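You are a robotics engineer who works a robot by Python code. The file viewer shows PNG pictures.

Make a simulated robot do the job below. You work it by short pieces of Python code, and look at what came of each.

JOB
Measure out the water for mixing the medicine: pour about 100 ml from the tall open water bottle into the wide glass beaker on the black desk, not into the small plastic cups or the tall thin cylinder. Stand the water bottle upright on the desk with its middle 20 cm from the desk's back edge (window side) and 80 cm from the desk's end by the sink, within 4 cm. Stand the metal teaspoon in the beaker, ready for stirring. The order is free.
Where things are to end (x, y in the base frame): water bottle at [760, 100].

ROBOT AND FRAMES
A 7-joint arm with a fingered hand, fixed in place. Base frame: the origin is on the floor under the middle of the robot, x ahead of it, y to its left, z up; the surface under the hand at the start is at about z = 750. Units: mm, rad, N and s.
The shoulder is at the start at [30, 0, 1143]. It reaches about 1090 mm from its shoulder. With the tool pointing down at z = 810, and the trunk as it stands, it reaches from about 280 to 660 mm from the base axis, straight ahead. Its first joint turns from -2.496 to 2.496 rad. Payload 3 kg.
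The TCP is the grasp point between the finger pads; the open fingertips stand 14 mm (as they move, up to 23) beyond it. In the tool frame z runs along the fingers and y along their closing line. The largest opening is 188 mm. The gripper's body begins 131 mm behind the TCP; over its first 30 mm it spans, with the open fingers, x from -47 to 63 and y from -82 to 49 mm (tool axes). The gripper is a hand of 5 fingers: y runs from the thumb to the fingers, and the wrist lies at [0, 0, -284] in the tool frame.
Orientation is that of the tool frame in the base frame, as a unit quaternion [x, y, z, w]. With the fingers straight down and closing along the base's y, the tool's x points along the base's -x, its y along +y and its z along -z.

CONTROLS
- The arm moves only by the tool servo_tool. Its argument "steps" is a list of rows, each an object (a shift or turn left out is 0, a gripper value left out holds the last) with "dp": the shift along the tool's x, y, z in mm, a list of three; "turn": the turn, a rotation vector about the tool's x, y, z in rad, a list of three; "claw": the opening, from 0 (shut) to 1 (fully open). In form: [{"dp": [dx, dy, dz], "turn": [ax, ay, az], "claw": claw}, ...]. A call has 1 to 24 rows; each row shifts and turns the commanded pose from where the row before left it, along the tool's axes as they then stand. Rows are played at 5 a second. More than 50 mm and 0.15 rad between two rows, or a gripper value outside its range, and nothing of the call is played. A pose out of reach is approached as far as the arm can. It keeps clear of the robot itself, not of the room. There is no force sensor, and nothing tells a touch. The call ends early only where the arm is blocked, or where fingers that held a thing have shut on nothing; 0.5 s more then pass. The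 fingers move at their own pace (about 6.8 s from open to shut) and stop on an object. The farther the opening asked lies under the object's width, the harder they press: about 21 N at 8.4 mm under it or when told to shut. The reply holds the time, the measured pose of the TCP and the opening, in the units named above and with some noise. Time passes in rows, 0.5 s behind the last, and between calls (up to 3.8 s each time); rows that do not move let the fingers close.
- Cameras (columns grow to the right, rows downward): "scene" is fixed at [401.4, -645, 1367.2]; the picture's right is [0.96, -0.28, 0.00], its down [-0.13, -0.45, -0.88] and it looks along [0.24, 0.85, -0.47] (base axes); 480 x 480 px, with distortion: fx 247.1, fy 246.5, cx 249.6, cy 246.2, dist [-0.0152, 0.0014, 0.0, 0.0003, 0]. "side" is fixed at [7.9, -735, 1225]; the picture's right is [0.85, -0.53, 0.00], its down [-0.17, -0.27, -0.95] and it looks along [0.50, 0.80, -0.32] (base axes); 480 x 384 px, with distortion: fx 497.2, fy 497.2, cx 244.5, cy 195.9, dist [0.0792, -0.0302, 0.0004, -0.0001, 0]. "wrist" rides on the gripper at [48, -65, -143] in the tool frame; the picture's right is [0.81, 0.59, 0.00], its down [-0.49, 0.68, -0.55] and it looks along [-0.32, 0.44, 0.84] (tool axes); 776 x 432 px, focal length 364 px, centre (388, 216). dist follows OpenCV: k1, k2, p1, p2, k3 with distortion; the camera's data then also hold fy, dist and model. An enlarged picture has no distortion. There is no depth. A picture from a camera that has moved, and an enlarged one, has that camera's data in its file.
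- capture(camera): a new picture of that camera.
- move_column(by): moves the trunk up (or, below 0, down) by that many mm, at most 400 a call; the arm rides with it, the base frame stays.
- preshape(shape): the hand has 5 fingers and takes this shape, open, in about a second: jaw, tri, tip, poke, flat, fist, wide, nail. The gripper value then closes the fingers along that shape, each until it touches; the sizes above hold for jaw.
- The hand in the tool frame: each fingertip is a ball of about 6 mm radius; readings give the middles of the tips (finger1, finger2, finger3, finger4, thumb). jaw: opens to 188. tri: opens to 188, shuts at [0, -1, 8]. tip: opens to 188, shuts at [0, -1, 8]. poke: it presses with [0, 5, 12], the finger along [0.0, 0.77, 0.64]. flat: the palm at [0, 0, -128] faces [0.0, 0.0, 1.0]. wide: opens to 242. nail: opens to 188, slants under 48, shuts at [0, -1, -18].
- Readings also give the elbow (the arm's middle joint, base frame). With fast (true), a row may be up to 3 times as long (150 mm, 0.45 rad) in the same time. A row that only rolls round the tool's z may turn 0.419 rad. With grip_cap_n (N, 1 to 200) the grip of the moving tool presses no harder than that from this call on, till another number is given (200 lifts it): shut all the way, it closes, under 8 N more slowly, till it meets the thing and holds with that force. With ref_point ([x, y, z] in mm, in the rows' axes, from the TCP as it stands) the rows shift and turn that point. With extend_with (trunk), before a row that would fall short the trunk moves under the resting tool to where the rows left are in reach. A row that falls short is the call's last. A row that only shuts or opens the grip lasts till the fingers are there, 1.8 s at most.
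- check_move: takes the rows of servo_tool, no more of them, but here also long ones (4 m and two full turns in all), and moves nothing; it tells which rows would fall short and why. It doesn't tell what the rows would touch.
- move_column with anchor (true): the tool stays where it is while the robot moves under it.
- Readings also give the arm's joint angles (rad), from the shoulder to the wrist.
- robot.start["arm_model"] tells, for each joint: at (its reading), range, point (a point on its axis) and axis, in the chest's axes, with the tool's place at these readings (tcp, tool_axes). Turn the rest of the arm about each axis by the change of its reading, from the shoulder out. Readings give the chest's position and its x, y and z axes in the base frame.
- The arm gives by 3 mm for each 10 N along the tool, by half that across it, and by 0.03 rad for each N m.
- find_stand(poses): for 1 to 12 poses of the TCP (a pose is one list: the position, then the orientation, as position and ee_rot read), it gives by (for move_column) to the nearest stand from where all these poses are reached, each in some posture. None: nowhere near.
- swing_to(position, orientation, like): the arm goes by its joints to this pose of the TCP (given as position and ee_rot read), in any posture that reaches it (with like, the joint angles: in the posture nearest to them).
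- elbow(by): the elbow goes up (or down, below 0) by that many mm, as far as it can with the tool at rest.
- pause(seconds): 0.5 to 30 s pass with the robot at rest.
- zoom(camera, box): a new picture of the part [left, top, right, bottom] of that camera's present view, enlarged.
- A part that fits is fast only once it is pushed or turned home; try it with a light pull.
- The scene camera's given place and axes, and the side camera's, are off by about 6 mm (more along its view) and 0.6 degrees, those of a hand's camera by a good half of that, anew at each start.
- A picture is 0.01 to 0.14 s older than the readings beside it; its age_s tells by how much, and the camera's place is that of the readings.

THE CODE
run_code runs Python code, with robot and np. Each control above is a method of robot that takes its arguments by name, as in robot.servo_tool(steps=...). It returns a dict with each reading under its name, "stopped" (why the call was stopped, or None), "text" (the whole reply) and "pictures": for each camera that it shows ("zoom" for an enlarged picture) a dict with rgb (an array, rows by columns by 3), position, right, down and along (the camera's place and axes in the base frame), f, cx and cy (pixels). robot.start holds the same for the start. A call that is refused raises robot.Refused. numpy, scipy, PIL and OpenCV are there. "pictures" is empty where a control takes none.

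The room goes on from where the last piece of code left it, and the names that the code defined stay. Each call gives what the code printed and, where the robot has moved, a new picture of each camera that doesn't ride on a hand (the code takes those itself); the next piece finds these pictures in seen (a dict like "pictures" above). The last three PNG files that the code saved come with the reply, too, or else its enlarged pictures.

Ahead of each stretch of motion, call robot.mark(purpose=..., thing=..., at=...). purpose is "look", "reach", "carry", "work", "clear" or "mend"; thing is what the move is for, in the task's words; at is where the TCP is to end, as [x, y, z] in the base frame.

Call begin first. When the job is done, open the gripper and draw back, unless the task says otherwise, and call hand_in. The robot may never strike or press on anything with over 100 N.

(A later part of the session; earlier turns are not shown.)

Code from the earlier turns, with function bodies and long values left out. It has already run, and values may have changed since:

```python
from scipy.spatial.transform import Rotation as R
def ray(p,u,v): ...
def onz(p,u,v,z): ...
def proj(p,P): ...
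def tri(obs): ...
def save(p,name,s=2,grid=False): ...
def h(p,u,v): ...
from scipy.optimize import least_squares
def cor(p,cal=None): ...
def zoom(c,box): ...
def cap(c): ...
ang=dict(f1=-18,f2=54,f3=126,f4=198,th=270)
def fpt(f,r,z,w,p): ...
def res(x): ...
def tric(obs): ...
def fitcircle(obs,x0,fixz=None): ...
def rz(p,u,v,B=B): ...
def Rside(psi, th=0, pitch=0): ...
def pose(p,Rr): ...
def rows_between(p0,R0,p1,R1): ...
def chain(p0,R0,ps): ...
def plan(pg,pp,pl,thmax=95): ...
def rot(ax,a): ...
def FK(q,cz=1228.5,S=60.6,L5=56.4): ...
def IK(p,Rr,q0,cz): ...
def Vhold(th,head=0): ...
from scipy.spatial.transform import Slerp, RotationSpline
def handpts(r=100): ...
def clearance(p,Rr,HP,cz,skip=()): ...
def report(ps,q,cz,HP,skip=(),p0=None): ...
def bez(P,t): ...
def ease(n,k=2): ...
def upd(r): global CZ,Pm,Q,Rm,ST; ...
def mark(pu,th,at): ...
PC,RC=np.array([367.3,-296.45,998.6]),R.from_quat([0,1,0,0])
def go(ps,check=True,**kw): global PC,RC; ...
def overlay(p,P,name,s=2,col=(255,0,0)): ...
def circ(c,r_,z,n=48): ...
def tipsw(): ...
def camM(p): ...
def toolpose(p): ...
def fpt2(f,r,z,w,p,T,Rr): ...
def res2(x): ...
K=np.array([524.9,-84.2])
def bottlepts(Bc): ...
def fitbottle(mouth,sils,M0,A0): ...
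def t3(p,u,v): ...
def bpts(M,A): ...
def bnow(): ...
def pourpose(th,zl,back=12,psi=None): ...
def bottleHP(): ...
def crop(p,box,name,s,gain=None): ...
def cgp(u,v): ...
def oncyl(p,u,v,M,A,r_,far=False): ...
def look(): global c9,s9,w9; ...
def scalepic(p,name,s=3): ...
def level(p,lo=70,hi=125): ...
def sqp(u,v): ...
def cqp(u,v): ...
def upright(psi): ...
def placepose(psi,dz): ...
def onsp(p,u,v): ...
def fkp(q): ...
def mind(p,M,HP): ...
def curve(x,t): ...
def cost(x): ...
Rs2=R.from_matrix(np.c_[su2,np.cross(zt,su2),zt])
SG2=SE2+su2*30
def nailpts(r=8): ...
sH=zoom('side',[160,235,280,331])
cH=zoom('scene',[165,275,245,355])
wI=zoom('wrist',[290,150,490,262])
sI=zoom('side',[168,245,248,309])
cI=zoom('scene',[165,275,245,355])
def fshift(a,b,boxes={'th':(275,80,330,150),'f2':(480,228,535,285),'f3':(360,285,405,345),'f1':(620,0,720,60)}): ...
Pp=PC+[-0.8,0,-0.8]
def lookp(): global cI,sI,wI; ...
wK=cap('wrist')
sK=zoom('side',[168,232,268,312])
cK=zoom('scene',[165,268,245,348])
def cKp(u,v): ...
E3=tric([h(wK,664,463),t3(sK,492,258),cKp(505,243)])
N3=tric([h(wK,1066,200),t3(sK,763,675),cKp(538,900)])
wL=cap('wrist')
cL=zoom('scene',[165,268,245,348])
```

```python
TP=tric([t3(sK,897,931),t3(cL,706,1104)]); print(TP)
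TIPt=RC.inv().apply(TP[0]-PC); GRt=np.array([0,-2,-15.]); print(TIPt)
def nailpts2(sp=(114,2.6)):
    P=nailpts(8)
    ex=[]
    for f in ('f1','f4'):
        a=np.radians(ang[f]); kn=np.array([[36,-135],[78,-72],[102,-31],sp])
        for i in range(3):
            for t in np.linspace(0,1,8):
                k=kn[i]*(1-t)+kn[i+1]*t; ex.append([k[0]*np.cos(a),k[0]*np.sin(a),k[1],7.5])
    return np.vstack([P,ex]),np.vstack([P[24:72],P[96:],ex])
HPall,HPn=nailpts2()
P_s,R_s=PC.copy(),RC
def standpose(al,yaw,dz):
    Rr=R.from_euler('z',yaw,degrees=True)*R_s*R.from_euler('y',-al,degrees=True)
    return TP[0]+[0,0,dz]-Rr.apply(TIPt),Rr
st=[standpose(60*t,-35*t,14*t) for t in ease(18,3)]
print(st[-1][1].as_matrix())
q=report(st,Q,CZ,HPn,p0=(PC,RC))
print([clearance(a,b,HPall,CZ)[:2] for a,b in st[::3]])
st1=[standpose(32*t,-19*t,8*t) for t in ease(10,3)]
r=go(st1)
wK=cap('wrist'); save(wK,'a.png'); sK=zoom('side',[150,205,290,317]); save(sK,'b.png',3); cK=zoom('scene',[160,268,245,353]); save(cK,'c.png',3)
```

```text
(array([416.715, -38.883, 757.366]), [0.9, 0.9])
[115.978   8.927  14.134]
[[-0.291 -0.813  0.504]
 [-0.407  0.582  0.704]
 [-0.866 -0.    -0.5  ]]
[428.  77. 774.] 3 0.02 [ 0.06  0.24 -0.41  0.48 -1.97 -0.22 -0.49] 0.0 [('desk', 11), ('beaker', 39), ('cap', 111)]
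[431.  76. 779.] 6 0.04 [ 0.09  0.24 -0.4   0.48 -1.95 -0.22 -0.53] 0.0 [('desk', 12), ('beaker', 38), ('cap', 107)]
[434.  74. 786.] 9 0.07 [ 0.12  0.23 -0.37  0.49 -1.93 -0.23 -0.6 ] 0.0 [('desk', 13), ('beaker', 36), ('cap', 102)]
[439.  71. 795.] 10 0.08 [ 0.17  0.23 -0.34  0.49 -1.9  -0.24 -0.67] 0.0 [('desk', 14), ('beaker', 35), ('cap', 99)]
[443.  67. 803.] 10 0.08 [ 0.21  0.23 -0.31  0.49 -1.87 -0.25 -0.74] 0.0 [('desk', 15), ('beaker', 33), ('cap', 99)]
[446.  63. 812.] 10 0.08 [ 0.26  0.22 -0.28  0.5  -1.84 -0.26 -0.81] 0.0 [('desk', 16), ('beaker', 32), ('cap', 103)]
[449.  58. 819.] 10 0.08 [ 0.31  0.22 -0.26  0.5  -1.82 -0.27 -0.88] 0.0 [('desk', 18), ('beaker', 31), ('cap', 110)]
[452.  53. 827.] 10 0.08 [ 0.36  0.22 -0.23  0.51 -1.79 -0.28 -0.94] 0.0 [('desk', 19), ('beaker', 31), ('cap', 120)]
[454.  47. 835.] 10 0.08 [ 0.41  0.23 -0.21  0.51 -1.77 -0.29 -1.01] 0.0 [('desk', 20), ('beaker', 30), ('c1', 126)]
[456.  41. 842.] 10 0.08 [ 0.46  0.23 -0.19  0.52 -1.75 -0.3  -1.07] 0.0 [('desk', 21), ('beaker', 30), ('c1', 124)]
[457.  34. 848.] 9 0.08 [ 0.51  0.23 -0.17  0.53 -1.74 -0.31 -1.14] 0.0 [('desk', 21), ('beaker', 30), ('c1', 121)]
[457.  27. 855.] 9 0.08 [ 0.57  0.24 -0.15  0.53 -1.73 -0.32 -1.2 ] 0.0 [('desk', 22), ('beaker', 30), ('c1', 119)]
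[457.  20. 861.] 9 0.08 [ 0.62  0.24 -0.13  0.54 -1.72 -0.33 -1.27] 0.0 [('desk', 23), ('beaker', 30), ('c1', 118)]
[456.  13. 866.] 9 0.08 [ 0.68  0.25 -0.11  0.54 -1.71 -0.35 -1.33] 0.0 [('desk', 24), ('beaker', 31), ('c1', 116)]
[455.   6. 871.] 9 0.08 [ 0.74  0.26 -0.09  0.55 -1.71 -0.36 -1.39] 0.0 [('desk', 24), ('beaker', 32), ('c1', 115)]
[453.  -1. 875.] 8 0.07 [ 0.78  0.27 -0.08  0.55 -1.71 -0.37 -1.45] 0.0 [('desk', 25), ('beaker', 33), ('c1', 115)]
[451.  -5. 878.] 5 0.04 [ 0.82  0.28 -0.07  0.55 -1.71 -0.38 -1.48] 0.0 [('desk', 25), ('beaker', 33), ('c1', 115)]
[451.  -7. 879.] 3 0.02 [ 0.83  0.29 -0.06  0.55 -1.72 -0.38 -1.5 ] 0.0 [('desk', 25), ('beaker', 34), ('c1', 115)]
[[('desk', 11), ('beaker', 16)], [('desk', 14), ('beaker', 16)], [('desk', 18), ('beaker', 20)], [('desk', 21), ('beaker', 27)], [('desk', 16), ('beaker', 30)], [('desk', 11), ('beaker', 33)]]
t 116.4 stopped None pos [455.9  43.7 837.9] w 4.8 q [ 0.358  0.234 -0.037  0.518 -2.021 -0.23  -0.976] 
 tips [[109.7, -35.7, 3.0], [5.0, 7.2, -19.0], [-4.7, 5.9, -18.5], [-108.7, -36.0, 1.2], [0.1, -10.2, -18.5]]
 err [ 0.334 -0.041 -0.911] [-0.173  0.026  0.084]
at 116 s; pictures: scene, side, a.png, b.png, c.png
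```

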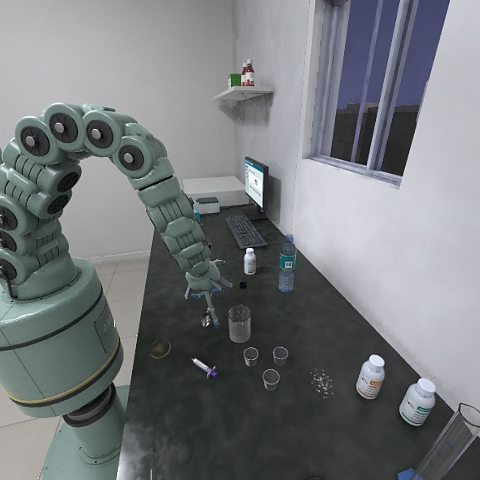

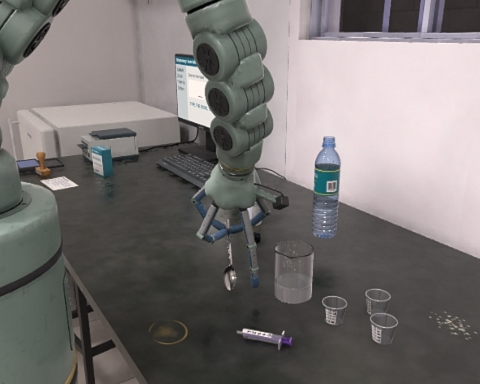

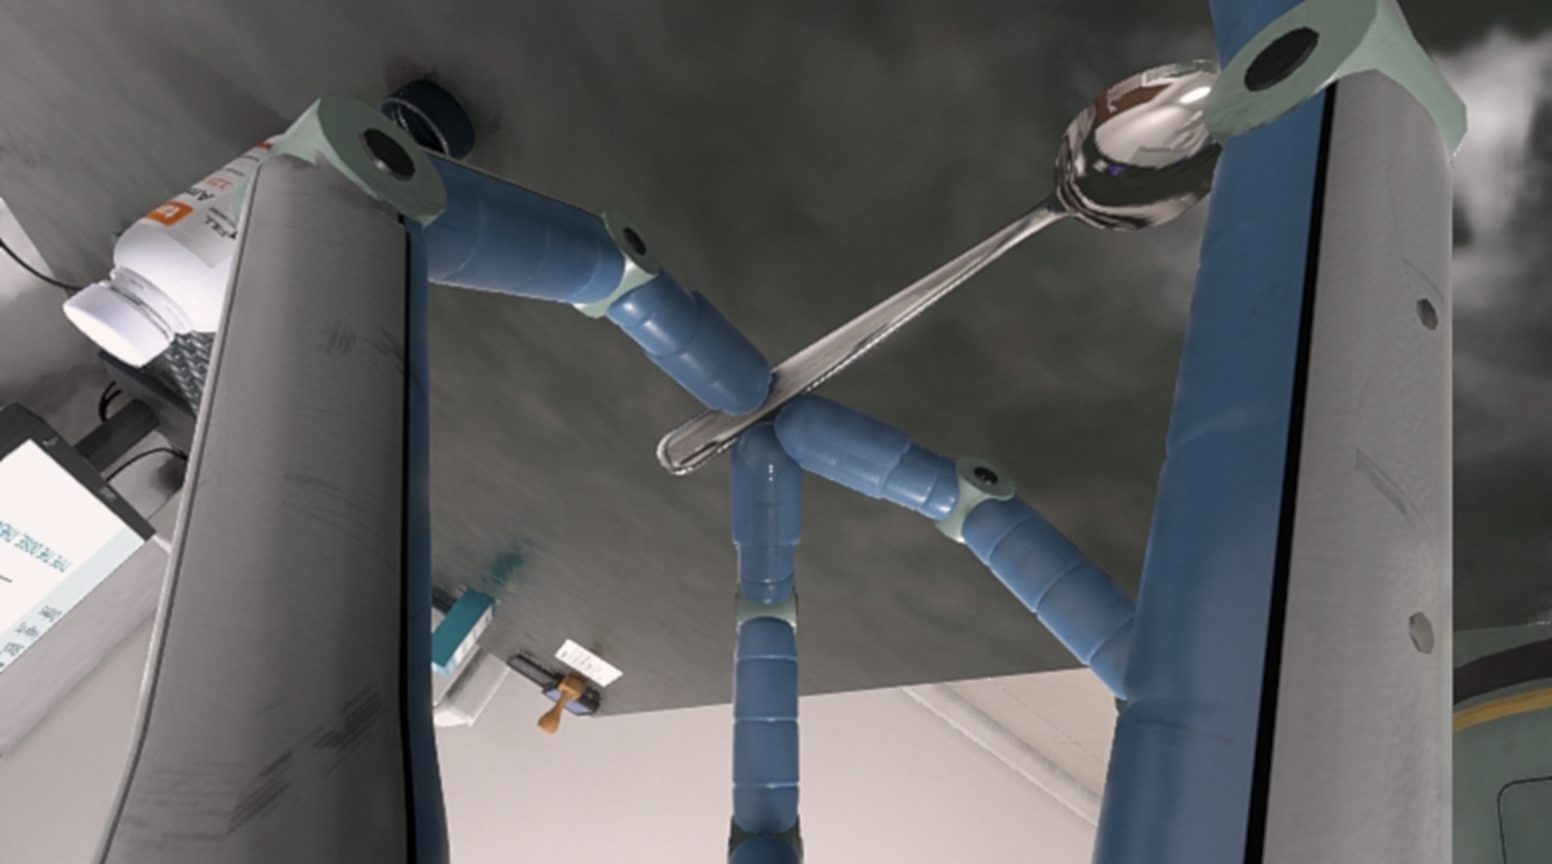

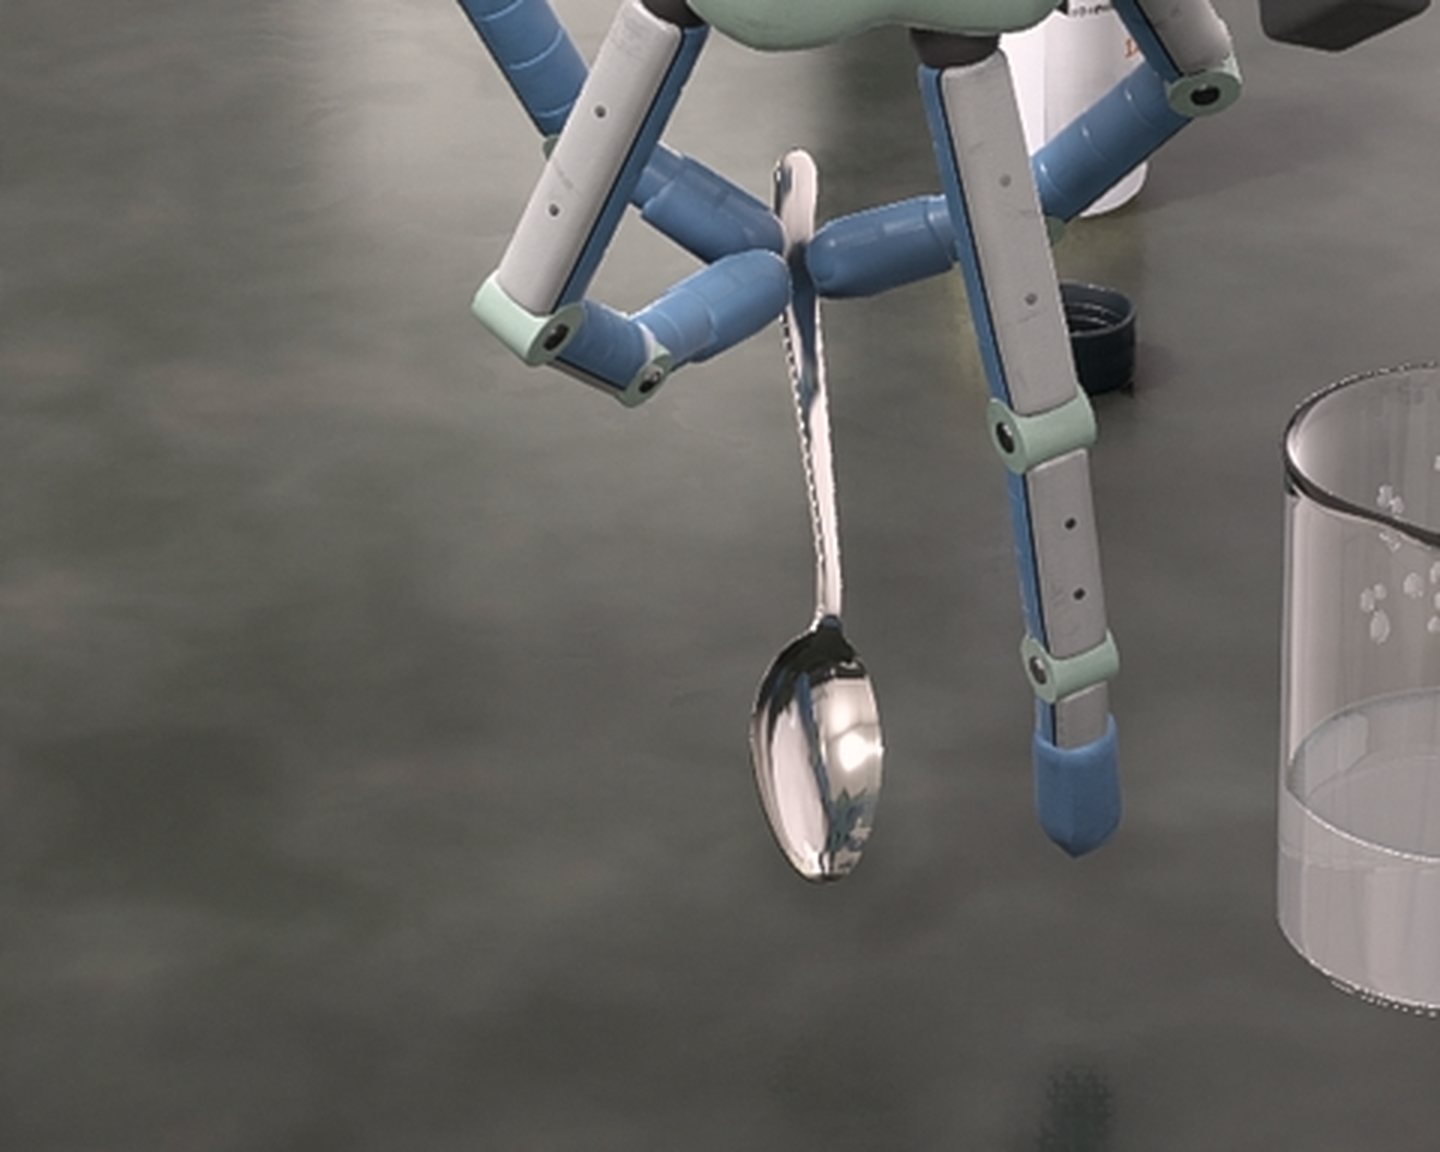

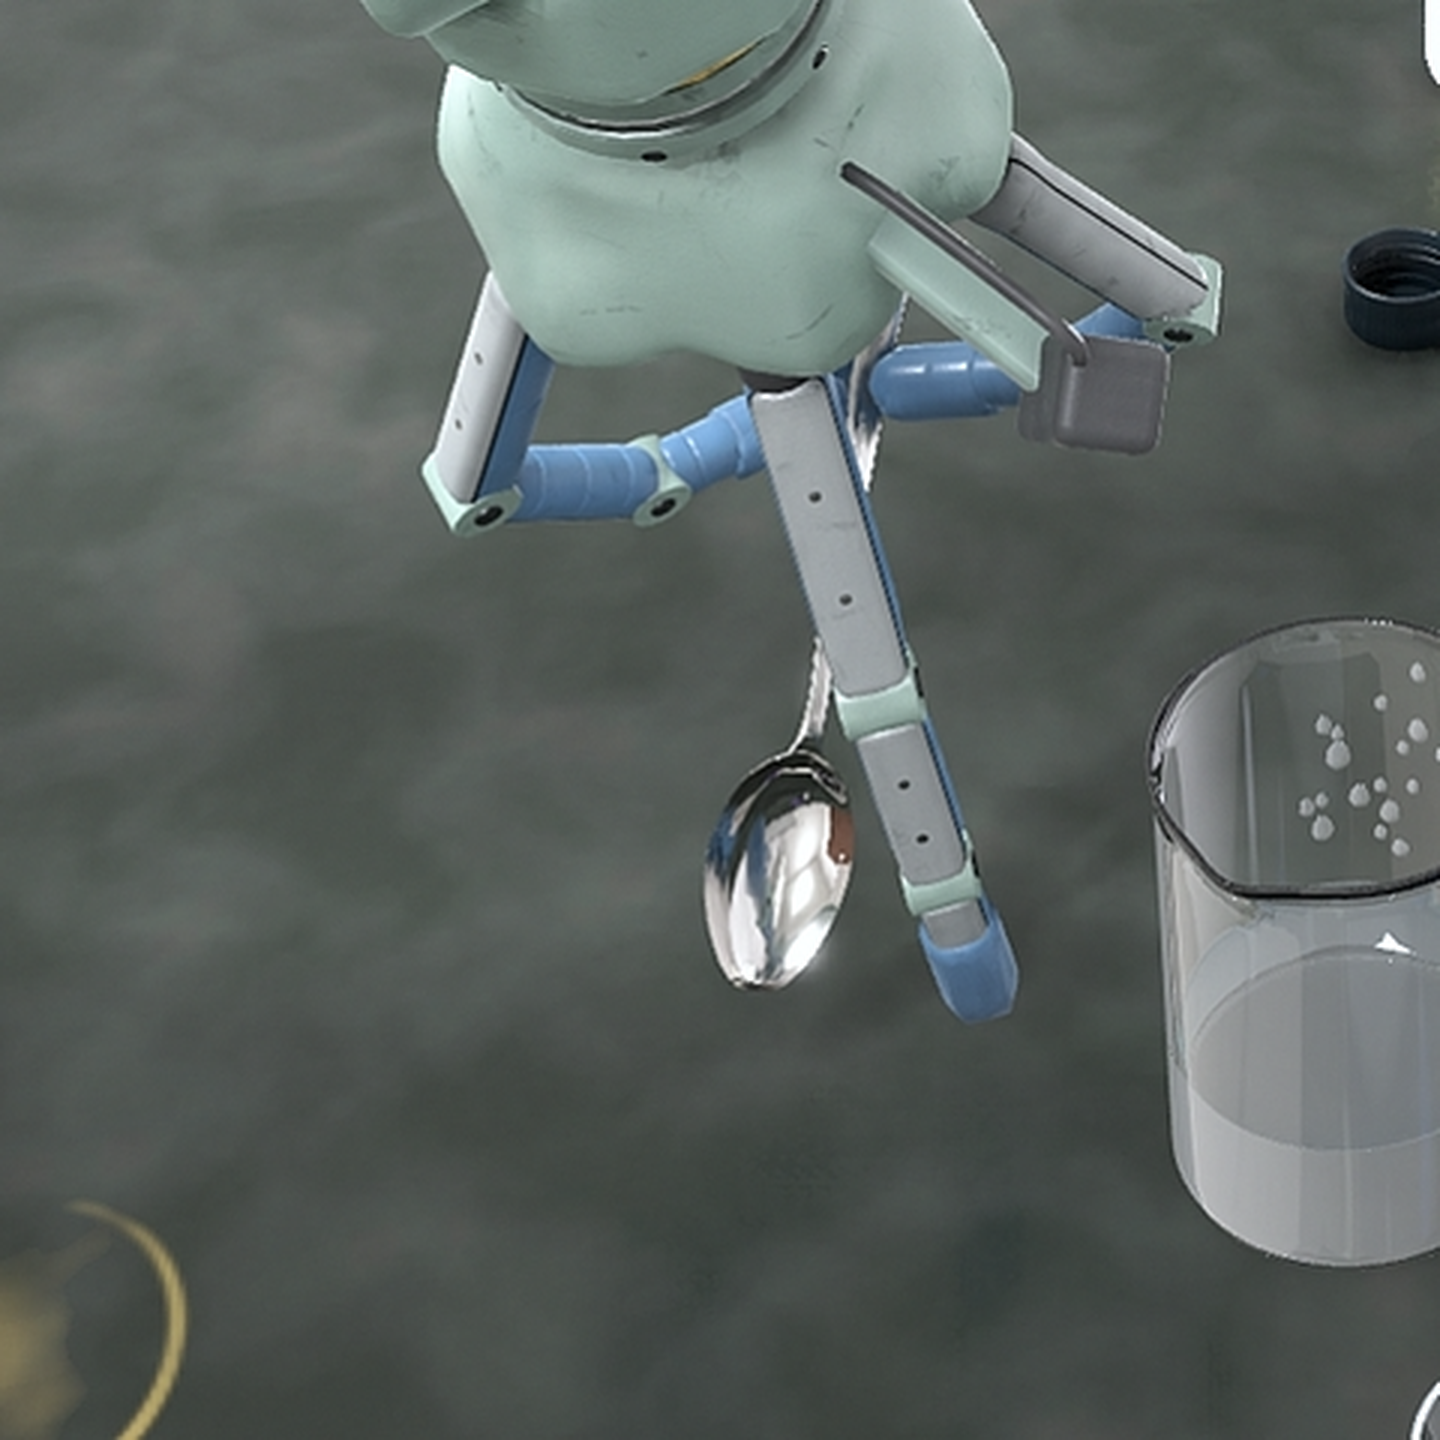

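```python
def tl(X): return RC.inv().apply(X-PC)
for n,o in dict(k1=[t3(sK,1043,428),t3(cK,877,695)],k2=[t3(sK,1070,665),t3(cK,942,880)],ft=[t3(sK,1077,822),t3(cK,972,985)],tip=[t3(sK,823,882),t3(cK,752,989)],neck=[t3(sK,828,622),t3(cK,803,750),h(wK,1064,200)],end=[t3(sK,796,149),h(wK,664,463)]).items():
    X,e=tric(o); print(n,X,tl(X),e)
Et=np.array([-21.7,-4.6,-20.5]); Nt=np.array([71,2.4,0.5])
def spoonmodel(roll):
    a=(Nt-Et)/np.linalg.norm(Nt-Et); up=np.array([0,0,-1.]); up-=a*(up@a); up/=np.linalg.norm(up); lat=np.cross(up,a)
    Rw_=np.c_[a,lat,up]@rot('x',roll)@rot('y',np.arctan2(10.2,95.4))
    P=[]
    for s_ in np.arange(0,96,4.):
        hh=np.interp(s_,[0,13,23,36,66,80,88,95],[3,1.3,1.8,4.2,10.8,13.4,14.2,13.2]); w_=np.interp(s_,[0,7,32,80,95],[2,4.9,4,2.1,3])
        P+=[[s_,w_,hh],[s_,-w_,hh]]
    for k,d in ((1,0),(.8,6),(.45,11)):
        for t in np.linspace(0,2*np.pi,24,endpoint=False): P.append([119.5+24.5*k*np.cos(t),14.5*k*np.sin(t),13.3-d])
    return (np.array(P)-[0,0,3])@Rw_.T+Et
SP=spoonmodel(np.radians(-30)); print(SP[48],SP[54],SP[66])
W=RC.apply(SP)+PC
overlay(wK,toolpose(wK)[1].apply(SP)+toolpose(wK)[0],'a.png'); overlay(sK,W,'b.png',2); overlay(cK,W,'c.png',2)
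```

```text
k1 [444.447 -66.754 860.779] [ 79.809 -26.54  -75.774] [0.4, 0.4]
k2 [453.143 -62.861 811.88 ] [100.14  -33.429 -30.817] [0.1, 0.1]
ft [457.954 -57.065 777.868] [112.165 -36.02    1.774] [0.7, 0.7]
tip [418.235 -36.156 767.528] [112.221   8.408  13.932] [0.6, 0.6]
neck [434.397 -11.019 802.559] [68.981  1.601 -0.355] [0.5, 1.0, 0.6]
end [463.866  49.571 868.005] [-22.487  -5.867 -20.374] [0.1, 0.1]
[117.478   8.451  15.571] [93.73  -7.242 15.075] [95.025 18.042  0.931]
at 116 s; pictures: a.png, b.png, c.png
```

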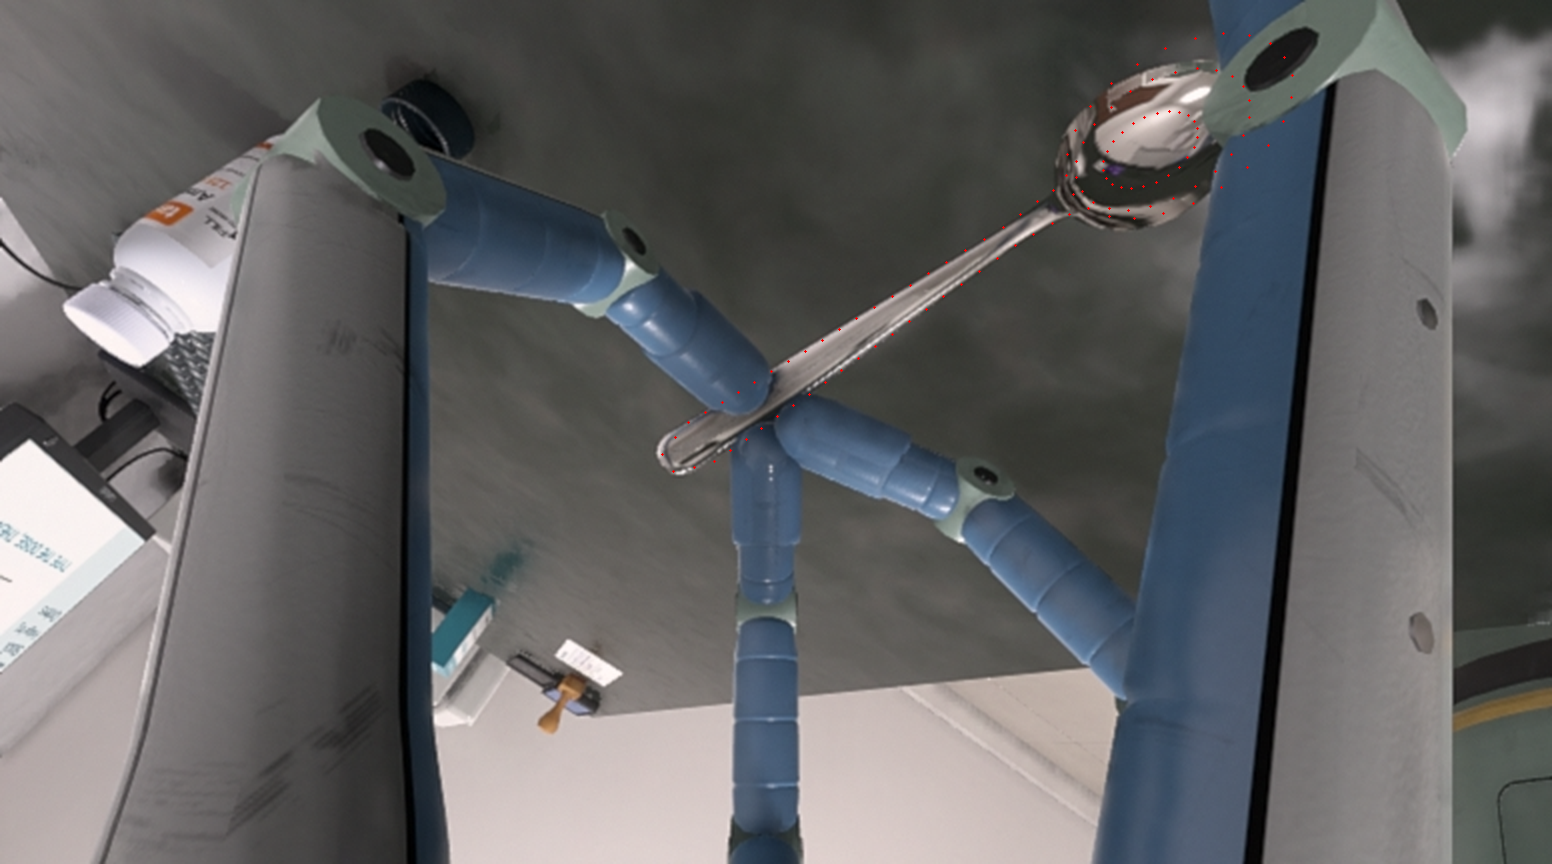

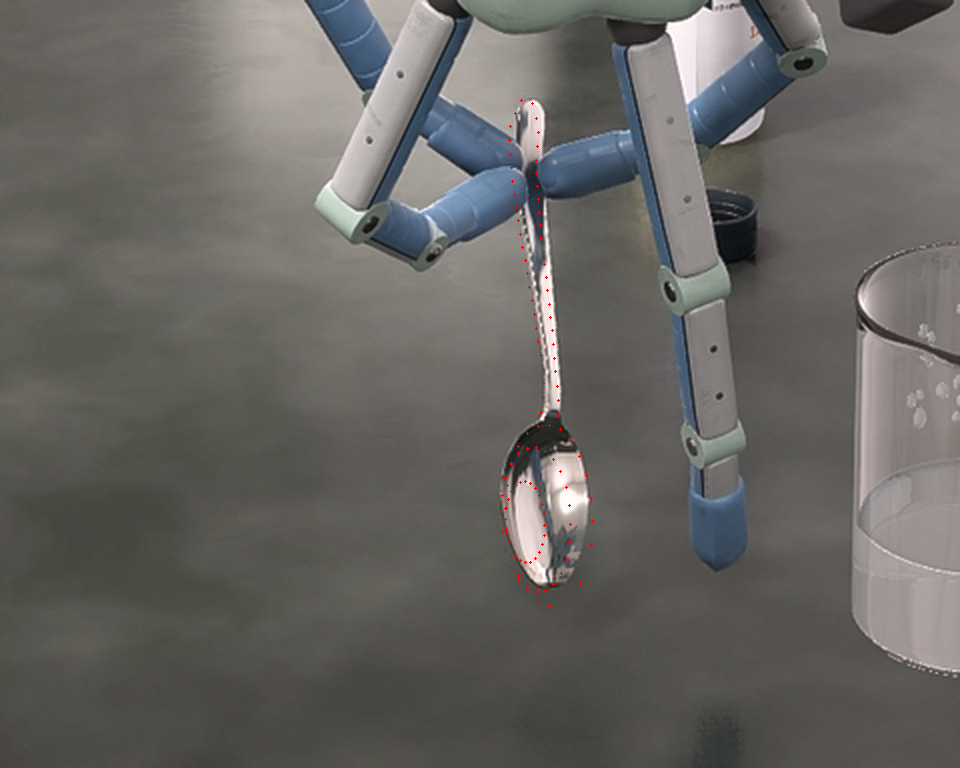

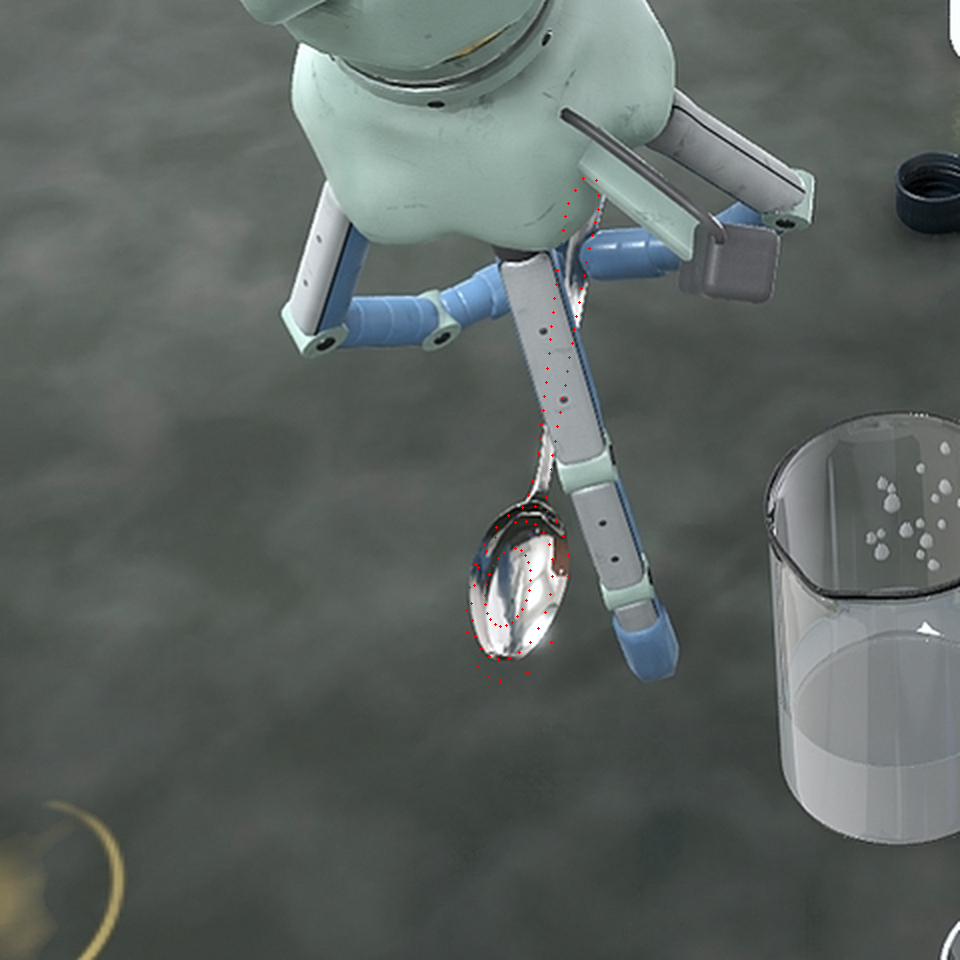

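```python
from scipy.optimize import minimize
SP=spoonmodel(np.radians(-30)); ax=(SP[48]-Nt); ax/=np.linalg.norm(ax); dd=np.maximum(0,(SP-Nt)@ax); SP=SP-np.outer(dd*0.09,ax)+[-.8,-.8,0]; TIPt=SP[48]; print(TIPt)
def link(f,kn,rad=7.5,n=10):
    a=np.radians(ang[f]); kn=np.array(kn,float); P=[]
    for i in range(len(kn)-1):
        for t in np.linspace(0,1,n):
            k=kn[i]*(1-t)+kn[i+1]*t; P.append([k[0]*np.cos(a),k[0]*np.sin(a),k[1],rad])
    return np.array(P)
F1=link('f1',[[36,-135],[83,-75],[104.5,-31],[116,2.5]]); F1s=np.vstack([link('f1',[[36,-135],[85,-77],[119,-42],[146,-18]],6.5),link('f1',[[84,-76],[112,-36],[131,-7]],6.5)])
PIN=np.vstack([link(f,[[36,-135],[68+r_*.5,-72],[r_+31,-36],[r_,-18]]) for f in ('f2','f3','th') for r_ in (8,24)]+[np.array([[0,0,-160,50],[52,-70,-153,24]])])
def walld(W,rad=0):
    rr=np.hypot(W[:,0]-K[0],W[:,1]-K[1]); a=np.arctan2(W[:,1]-K[1],W[:,0]-K[0]); sp=4*np.exp(-((a+2.33)/.3)**2)*(W[:,2]>832)
    dr=np.maximum(32.7-rr,rr-35.4-sp); dz=W[:,2]-845.5
    return np.where((dr>0)&(dz>0),np.hypot(dr,dz),np.maximum(dr,dz))-rad
def Rrel(yaw,al,be): return R.from_euler('z',yaw,degrees=True)*R_s*R.from_euler('x',be,degrees=True)*R.from_euler('y',-al,degrees=True)
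def ins(x,yaw,t):
    Rr=Rrel(yaw,x[0],x[1]); tip=np.r_[K+bez([x[2:4],x[6:8],x[4:6]],t),858+(753.5-858)*t]; return tip-Rr.apply(TIPt),Rr
def ev(x,yaw):
    o=[]
    for t in np.linspace(0,1,15):
        p,Rr=ins(x,yaw,t); o.append([walld(Rr.apply(SP)+p).min(),walld(Rr.apply(F1[:,:3])+p,F1[:,3]).min(),walld(Rr.apply(PIN[:,:3])+p,PIN[:,3]).min()])
    o=np.array(o); Ws=Rr.apply(F1s[:,:3])+p
    return o,(Ws[:,2]-6.5-750).min(),walld(Ws,6.5).min(),((Rr.apply(F1[:,:3])+p)[:,2]-6.5-750).min()
for al in (50,55,60,65,70):
  for be in (0,6,12):
    def f(y):
        o=ev(np.r_[al,be,y],-35)[0]; return np.log(np.exp(-o.ravel()/1.5).sum())+1e-3*np.maximum(0,np.abs(y)-22).sum()**2
    best=min((minimize(f,np.array(y0,float),method='Nelder-Mead',options=dict(maxfev=350,initial_simplex=np.array(y0)+np.vstack([np.zeros(6),5*np.eye(6)]))) for y0 in ([5,-8,0,-12,3,-10],)),key=lambda s_:s_.fun)
    o,a,b,c=ev(np.r_[al,be,best.x],-35); print(al,be,best.x.round(1),o.min(0).round(1),'splayed desk',round(a,1),'wall',round(b,1),'f1 desk',round(c,1))
```

```text
[112.495   7.106  14.215]
50 0 [  3.8  -3.    6.4 -21.4  -0.5  -9.3] [-1.1  6.8 -1. ] splayed desk -2.5 wall 33.4 f1 desk 6.2
50 6 [  2.8  -8.4   2.3  -0.    4.7 -15.9] [-1.3  0.3 -0.8] splayed desk 3.0 wall 9.6 f1 desk 10.6
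50 12 [  5.9  -6.1  -7.3  -7.9  14.5 -16.4] [-0.5 -0.1 -0.2] splayed desk 8.4 wall 13.2 f1 desk 14.9
55 0 [  2.1  -6.4  10.3 -14.5  -1.5 -12.5] [-0.9  8.4 -1.7] splayed desk -6.1 wall 29.2 f1 desk 5.5
55 6 [  8.6 -11.  -32.6 -14.9  14.8 -15.5] [-0.9  3.2 -0.2] splayed desk -0.6 wall 20.7 f1 desk 9.9
55 12 [  0.8 -14.9  -1.6  -3.4   3.2 -23. ] [ 0.5 -0.6 -1.1] splayed desk 4.8 wall 11.5 f1 desk 14.2
60 0 [  7.2 -19.9  19.5  -9.9 -15.8   3.2] [-1.2  4.7 -2. ] splayed desk -9.7 wall 30.4 f1 desk 4.7
60 6 [  4.6   7.4 -20.3 -11.   15.6 -23.3] [ 0.3  0.7 -1.2] splayed desk -4.2 wall 16.6 f1 desk 9.2
60 12 [-11.3 -15.7 -22.5 -15.2  24.7 -16.1] [-0.9  3.5  1.1] splayed desk 1.3 wall 20.3 f1 desk 13.5
65 0 [ -7.   -9.  -17.  -12.7   8.3 -20.6] [ 2.9  4.3 -0.7] splayed desk -13.3 wall 18.8 f1 desk 3.9
65 6 [-20.2 -18.7 -17.9 -11.6  22.9 -16.1] [ 1.3  2.2 -0.5] splayed desk -7.8 wall 17.5 f1 desk 8.4
65 12 [  8.2  10.2 -16.3 -11.8  16.5 -23.3] [1.4 1.8 0.3] splayed desk -2.2 wall 17.6 f1 desk 12.7
70 0 [  5.6   0.4 -16.3 -12.6  13.6 -11.7] [2.3 4.7 0.3] splayed desk -16.8 wall 18.5 f1 desk 3.0
70 6 [ -4.8  -1.9 -16.  -11.5  19.3 -19.7] [1.7 3.1 0.7] splayed desk -11.2 wall 17.7 f1 desk 7.5
70 12 [  6.3   9.6 -14.1 -11.8  19.  -22.4] [2.  2.9 1.1] splayed desk -5.6 wall 18.0 f1 desk 11.8
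at 116 s; pictures: none, as the robot has not moved
```

```python
ZF=758.5
def ins(x,yaw,t):
    Rr=Rrel(yaw,x[0],x[1]); tip=np.r_[K+bez([x[2:4],x[6:8],x[4:6]],t),858+(ZF-858)*t]; return tip-Rr.apply(TIPt),Rr
def sd_in(W):
    dr=32.7-np.hypot(W[:,0]-K[0],W[:,1]-K[1]); dz=W[:,2]-845.5
    return np.where((dr>0)&(dz>0),np.hypot(dr,dz),np.where(dz>0,np.maximum(dr,dz),dr))
def sd_out(W,rad):
    a=np.arctan2(W[:,1]-K[1],W[:,0]-K[0]); sp=4*np.exp(-((a+2.33)/.3)**2)
    dr=np.hypot(W[:,0]-K[0],W[:,1]-K[1])-35.4-sp; dz=W[:,2]-845.5
    return np.where((dr>0)&(dz>0),np.hypot(dr,dz),np.maximum(dr,dz))-rad
def ev(x,yaw):
    o=[]
    for t in np.linspace(0,1,21):
        p,Rr=ins(x,yaw,t); o.append([sd_in(Rr.apply(SP)+p).min(),sd_out(Rr.apply(F1[:,:3])+p,F1[:,3]).min(),walld(Rr.apply(PIN[:,:3])+p,PIN[:,3]).min()])
    o=np.array(o); Ws=Rr.apply(F1s[:,:3])+p
    return o,(Ws[:,2]-6.5-750).min(),walld(Ws,6.5).min(),((Rr.apply(F1[:,:3])+p)[:,2]-6.5-750).min()
SOL={}
for al in (55,60,65,70):
  for be in (-3,2,7):
    def f(y):
        o=ev(np.r_[al,be,y],-35)[0]; return np.r_[np.exp(-(o.ravel()-8)/4),0.05*(y[4:6]-(y[0:2]+y[2:4])/2),0.02*(y[0:2]-y[2:4])]
    best=least_squares(f,[0,-8,-5,-12,0,-10.],diff_step=1e-3,max_nfev=60); SOL[al,be]=np.r_[al,be,best.x]
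    o,a,b,c=ev(np.r_[al,be,best.x],-35); print(al,be,best.x.round(1),o.min(0).round(1),'splayed desk',round(a,1),'wall',round(b,1),'f1 desk',round(c,1))
```

```text
55 -3 [ -3.9 -18.2  -6.1 -20.3 -10.1 -15.1] [ 5.2 11.3  2.3] splayed desk -3.8 wall 28.4 f1 desk 8.2
55 2 [-12.4 -15.1 -16.8 -14.4   6.8 -21.5] [4.6 4.9 1. ] splayed desk 0.7 wall 20.4 f1 desk 12.0
55 7 [-12.1 -11.8 -16.8 -13.9  10.7 -24.8] [4.1 3.6 0.2] splayed desk 5.3 wall 19.5 f1 desk 15.7
60 -3 [ -3.9 -16.1 -10.5 -16.2  -6.  -17.4] [8.7 9.6 2.5] splayed desk -7.4 wall 23.3 f1 desk 7.5
60 2 [-10.2 -14.8 -15.  -14.9   7.8 -17.8] [5.  6.3 2.1] splayed desk -2.9 wall 21.2 f1 desk 11.2
60 7 [  1.7 -10.9 -14.6 -15.1   4.1 -16.6] [4.4 5.9 1.4] splayed desk 1.7 wall 21.3 f1 desk 14.9
65 -3 [ -1.7 -13.3  -9.8 -16.1  -2.1 -14.1] [ 8.2 10.   2.9] splayed desk -11.0 wall 23.2 f1 desk 6.7
65 2 [  1.2 -11.1 -11.5 -15.8   2.6 -14.7] [6.3 8.7 2.4] splayed desk -6.4 wall 22.8 f1 desk 10.4
65 7 [  1.7 -11.1 -12.2 -15.3   4.6 -16.2] [5.2 7.3 2.2] splayed desk -1.8 wall 22.0 f1 desk 14.1
70 -3 [ -0.  -12.1  -8.2 -15.6  -1.4 -12.3] [ 8.2 10.4  3.1] splayed desk -14.5 wall 22.8 f1 desk 5.8
70 2 [ -7.2 -15.4 -10.8 -14.9   6.3 -13.1] [5.8 8.5 3.3] splayed desk -9.9 wall 21.9 f1 desk 9.5
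70 7 [ -6.6 -14.4 -10.1 -14.6   9.  -15. ] [5.7 7.7 2.8] splayed desk -5.3 wall 21.7 f1 desk 13.2
at 116 s; pictures: none, as the robot has not moved
```

```python
PH_=SG2+[0,0,8]
def rzf(f,X,P_,R_):
    v=R_.inv().apply(X-P_); a=np.radians(ang[f]); return np.round([v[0]*np.cos(a)+v[1]*np.sin(a),-v[0]*np.sin(a)+v[1]*np.cos(a),v[2]],1)
for f,n,a,b in [('th','k2',(835,222),(941,433)),('f2','k2',(441,408),(503,600)),('f2','k1',(361,231),(376,498)),('f3','k2',(241,280),(450,414)),('f3','k1',(84,45),(321,222))]:
    print(f,n,rzf(f,tric([t3(sH,*a),t3(cH,*b)])[0],PH_,Rs2))
for f,n,a,b in [('f2','k2',(651,377),(662,506)),('f2','k1',(556,337),(487,514))]:
    print('now',f,n,rzf(f,tric([t3(sK,*a),t3(cK,*b)])[0],PC,RC))
p,Rr=ins(SOL[60,-3],-35,1); d=walld(Rr.apply(PIN[:,:3])+p,PIN[:,3]); i=np.argsort(d)[:8]; print(np.c_[PIN[i,:3],d[i],Rr.apply(PIN[i,:3])+p-np.r_[K,845]].round(1))
```

```text
th k2 [ 49.9   8.  -28. ]
f2 k2 [ 52.3  -7.1 -29. ]
f2 k1 [ 76.8  -7.8 -70.6]
f3 k2 [ 50.6  -7.2 -27.8]
f3 k1 [ 74.9  -7.6 -69.5]
now f2 k2 [ 43.  -8. -29.]
now f2 k1 [ 69.6  -8.2 -67.8]
[[ 32.3  44.5 -36.    2.5 -38.8  -0.1   9.9]
 [ 32.3  44.5 -36.    2.5 -38.8  -0.1   9.9]
 [ 30.3  41.7 -34.    2.5 -34.9   0.4  10.5]
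 [ 28.3  38.9 -32.    3.2 -31.    1.   11.1]
 [ 26.3  36.1 -30.    5.  -27.1   1.6  11.7]
 [ 34.   46.7 -40.    5.2 -43.1  -2.3  10.6]
 [ 24.2  33.3 -28.    7.5 -23.3   2.2  12.3]
 [ 35.6  49.  -44.    8.8 -47.4  -4.5  11.3]]
at 116 s; pictures: none, as the robot has not moved
```

```python
PIN=np.vstack([link(f,[[36,-135],[63+r_*.82,-69],[r_+35,-28.7],[r_,-18.5]],8) for f in ('f2','f3','th') for r_ in (8,15)]+[np.array([[0,0,-160,50],[52,-70,-153,24]])])
ZF=760.5
for al in (58,62,66):
  for be in (-4,-7,-10):
    def f(y):
        o=ev(np.r_[al,be,y],-35)[0]; return np.r_[np.exp(-(o.ravel()-8)/4),0.2*(y[4:6]-(y[0:2]+y[2:4])/2),0.02*(y[0:2]-y[2:4])]
    best=least_squares(f,[-2,-14,-8,-16,-5,-15.],diff_step=1e-3,max_nfev=60); SOL[al,be]=np.r_[al,be,best.x]
    o,a,b,c=ev(np.r_[al,be,best.x],-35); print(al,be,best.x.round(1),o.min(0).round(1),'splayed desk',round(a,1),'wall',round(b,1),'f1 desk',round(c,1))
X=SOL[62,-7]; Pe,Re=ins(X,-35,0); Pe=Pe+[0,0,6]
HPs=np.vstack([PIN,F1,link('f4',[[36,-135],[83,-75],[104.5,-31],[116,2.5]]),np.c_[SP,np.zeros(len(SP))],[[0,0,-240,45],[0,0,-284,55]]])
sl=Slerp([0,1],R.concatenate([RC,Re])); t0_=PC+RC.apply(TIPt); t1_=Pe+Re.apply(TIPt)
up=[]
for t in ease(22,3):
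    t=min(t,1); Rr=sl(1-(1-t)**1.7); up.append((bez([t0_,t0_+[0,-5,70],t1_+[-70,35,30],t1_],t)-Rr.apply(TIPt),Rr))
q=report(up,Q,CZ,HPs,p0=(PC,RC))
dn=[ins(X,-35,t) for t in (.5,1)]
report(dn,q,CZ,HPs,skip=('beaker',))
print(robot.check_move(steps=chain(PC,RC,up+dn))['text'])
```

```text
58 -4 [ -6.6 -17.3  -5.5 -16.5  -8.2 -16.4] [ 7.2 11.3  4.6] splayed desk -4.9 wall 24.9 f1 desk 9.0
58 -7 [ -4.7 -15.7 -10.1 -17.1  -7.6 -16.2] [ 7.  10.7  5.7] splayed desk -7.6 wall 24.2 f1 desk 6.8
58 -10 [ -5.7 -16.2 -13.9 -16.5  -7.1 -15.9] [6.1 8.9 6.9] splayed desk -10.3 wall 22.6 f1 desk 4.5
62 -4 [ -6.7 -17.3  -2.7 -13.9  -6.9 -15.3] [ 7.7 10.9  4.2] splayed desk -7.8 wall 23.1 f1 desk 8.4
62 -7 [ -6.1 -16.5  -8.6 -15.8  -8.1 -15.9] [ 8.1 10.3  5. ] splayed desk -10.5 wall 23.1 f1 desk 6.1
62 -10 [ -4.4 -15.3 -12.2 -15.6  -7.9 -15.4] [6.9 8.8 6.1] splayed desk -13.1 wall 21.8 f1 desk 3.8
66 -4 [ -6.5 -16.5  -4.4 -14.4  -7.  -15. ] [10.  10.7  2.9] splayed desk -10.6 wall 22.9 f1 desk 7.7
66 -7 [ -6.  -16.4  -7.5 -14.2  -7.9 -15. ] [8.8 9.5 4.3] splayed desk -13.3 wall 21.6 f1 desk 5.5
66 -10 [ -5.9 -16.  -11.2 -14.3  -8.4 -15.1] [6.9 8.1 5.2] splayed desk -15.9 wall 20.4 f1 desk 3.2
[456.  42. 843.] 4 0.02 [ 0.37  0.23 -0.03  0.52 -2.02 -0.24 -0.98] 0.0 [('desk', 18), ('beaker', 29), ('c1', 123)]
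[457.  39. 851.] 9 0.03 [ 0.4   0.23 -0.03  0.52 -2.03 -0.24 -0.98] 0.0 [('desk', 24), ('beaker', 29), ('c1', 122)]
[458.  35. 864.] 13 0.04 [ 0.43  0.22 -0.03  0.52 -2.04 -0.26 -0.98] 0.0 [('beaker', 28), ('desk', 34), ('c1', 121)]
[460.  29. 877.] 15 0.05 [ 0.47  0.22 -0.02  0.52 -2.05 -0.27 -0.97] 0.0 [('beaker', 26), ('desk', 44), ('c1', 119)]
[462.  23. 890.] 14 0.05 [ 0.51  0.22 -0.01  0.52 -2.06 -0.29 -0.97] 0.0 [('beaker', 25), ('desk', 54), ('c1', 118)]
[465.  17. 902.] 14 0.05 [ 0.55  0.21 -0.01  0.51 -2.07 -0.3  -0.96] 0.0 [('beaker', 23), ('desk', 63), ('c1', 116)]
[468.  10. 914.] 13 0.04 [ 0.58  0.21 -0.    0.51 -2.08 -0.32 -0.94] 0.0 [('beaker', 20), ('desk', 72), ('c1', 115)]
[471.   4. 924.] 13 0.04 [ 0.61  0.21  0.    0.5  -2.09 -0.33 -0.93] 0.0 [('beaker', 17), ('desk', 80), ('c1', 114)]
[475.  -3. 934.] 12 0.04 [ 0.64  0.22  0.    0.5  -2.1  -0.35 -0.92] 0.0 [('beaker', 13), ('desk', 88), ('c1', 113)]
[479.  -9. 943.] 12 0.04 [ 0.66  0.22  0.01  0.49 -2.11 -0.36 -0.9 ] 0.0 [('beaker', 11), ('desk', 95), ('c1', 111)]
[484. -16. 951.] 11 0.03 [ 0.69  0.22  0.01  0.48 -2.11 -0.37 -0.88] 0.0 [('beaker', 11), ('desk', 100), ('c1', 110)]
[489. -23. 958.] 11 0.03 [ 0.7   0.23  0.01  0.47 -2.11 -0.38 -0.87] 0.0 [('beaker', 13), ('desk', 105), ('c1', 108)]
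[495. -30. 963.] 11 0.03 [ 0.72  0.23  0.02  0.47 -2.11 -0.39 -0.85] 0.0 [('beaker', 15), ('c1', 106), ('desk', 109)]
[501. -37. 968.] 10 0.03 [ 0.73  0.24  0.02  0.46 -2.11 -0.4  -0.83] 0.0 [('beaker', 18), ('c1', 104), ('desk', 113)]
[508. -44. 972.] 10 0.02 [ 0.74  0.25  0.02  0.45 -2.11 -0.41 -0.81] 0.0 [('beaker', 21), ('c1', 101), ('desk', 115)]
[515. -50. 974.] 10 0.02 [ 0.75  0.26  0.02  0.43 -2.1  -0.42 -0.79] 0.0 [('beaker', 22), ('c1', 98), ('desk', 116)]
[523. -57. 975.] 10 0.02 [ 0.75  0.27  0.02  0.42 -2.1  -0.43 -0.77] 0.0 [('beaker', 22), ('c1', 94), ('desk', 117)]
[532. -63. 975.] 11 0.02 [ 0.76  0.28  0.02  0.41 -2.09 -0.43 -0.75] 0.0 [('beaker', 21), ('c1', 90), ('desk', 116)]
[541. -70. 974.] 11 0.01 [ 0.76  0.29  0.02  0.4  -2.09 -0.44 -0.73] 0.0 [('beaker', 20), ('c1', 85), ('desk', 114)]
[549. -75. 972.] 10 0.01 [ 0.76  0.3   0.02  0.38 -2.08 -0.44 -0.71] 0.0 [('beaker', 19), ('c1', 81), ('c2', 109)]
[555. -78. 970.] 7 0.00 [ 0.76  0.31  0.02  0.37 -2.08 -0.45 -0.69] 0.0 [('beaker', 19), ('c1', 79), ('c2', 103)]
[558. -80. 968.] 4 0.00 [ 0.76  0.31  0.02  0.37 -2.07 -0.45 -0.69] 0.0 [('beaker', 18), ('c1', 77), ('c2', 99)]
[557. -79. 914.]  [ 0.75  0.35  0.02  0.36 -2.05 -0.43 -0.79] 0.0 [('c1', 36), ('desk', 53), ('c2', 73)]
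[556. -79. 865.] 49 0.00 [ 0.75  0.39  0.02  0.35 -2.03 -0.42 -0.86] 0.0 [('desk', 4), ('c1', 7), ('c2', 68)]
every row is in reach
fingertips at the last pose, as now bent (base frame): [[546.0, -134.0, 762.0], [539.0, -92.0, 869.0], [543.0, -89.0, 877.0], [625.0, -64.0, 954.0], [555.0, -99.0, 871.0]]
at 116 s; pictures: scene, side
```

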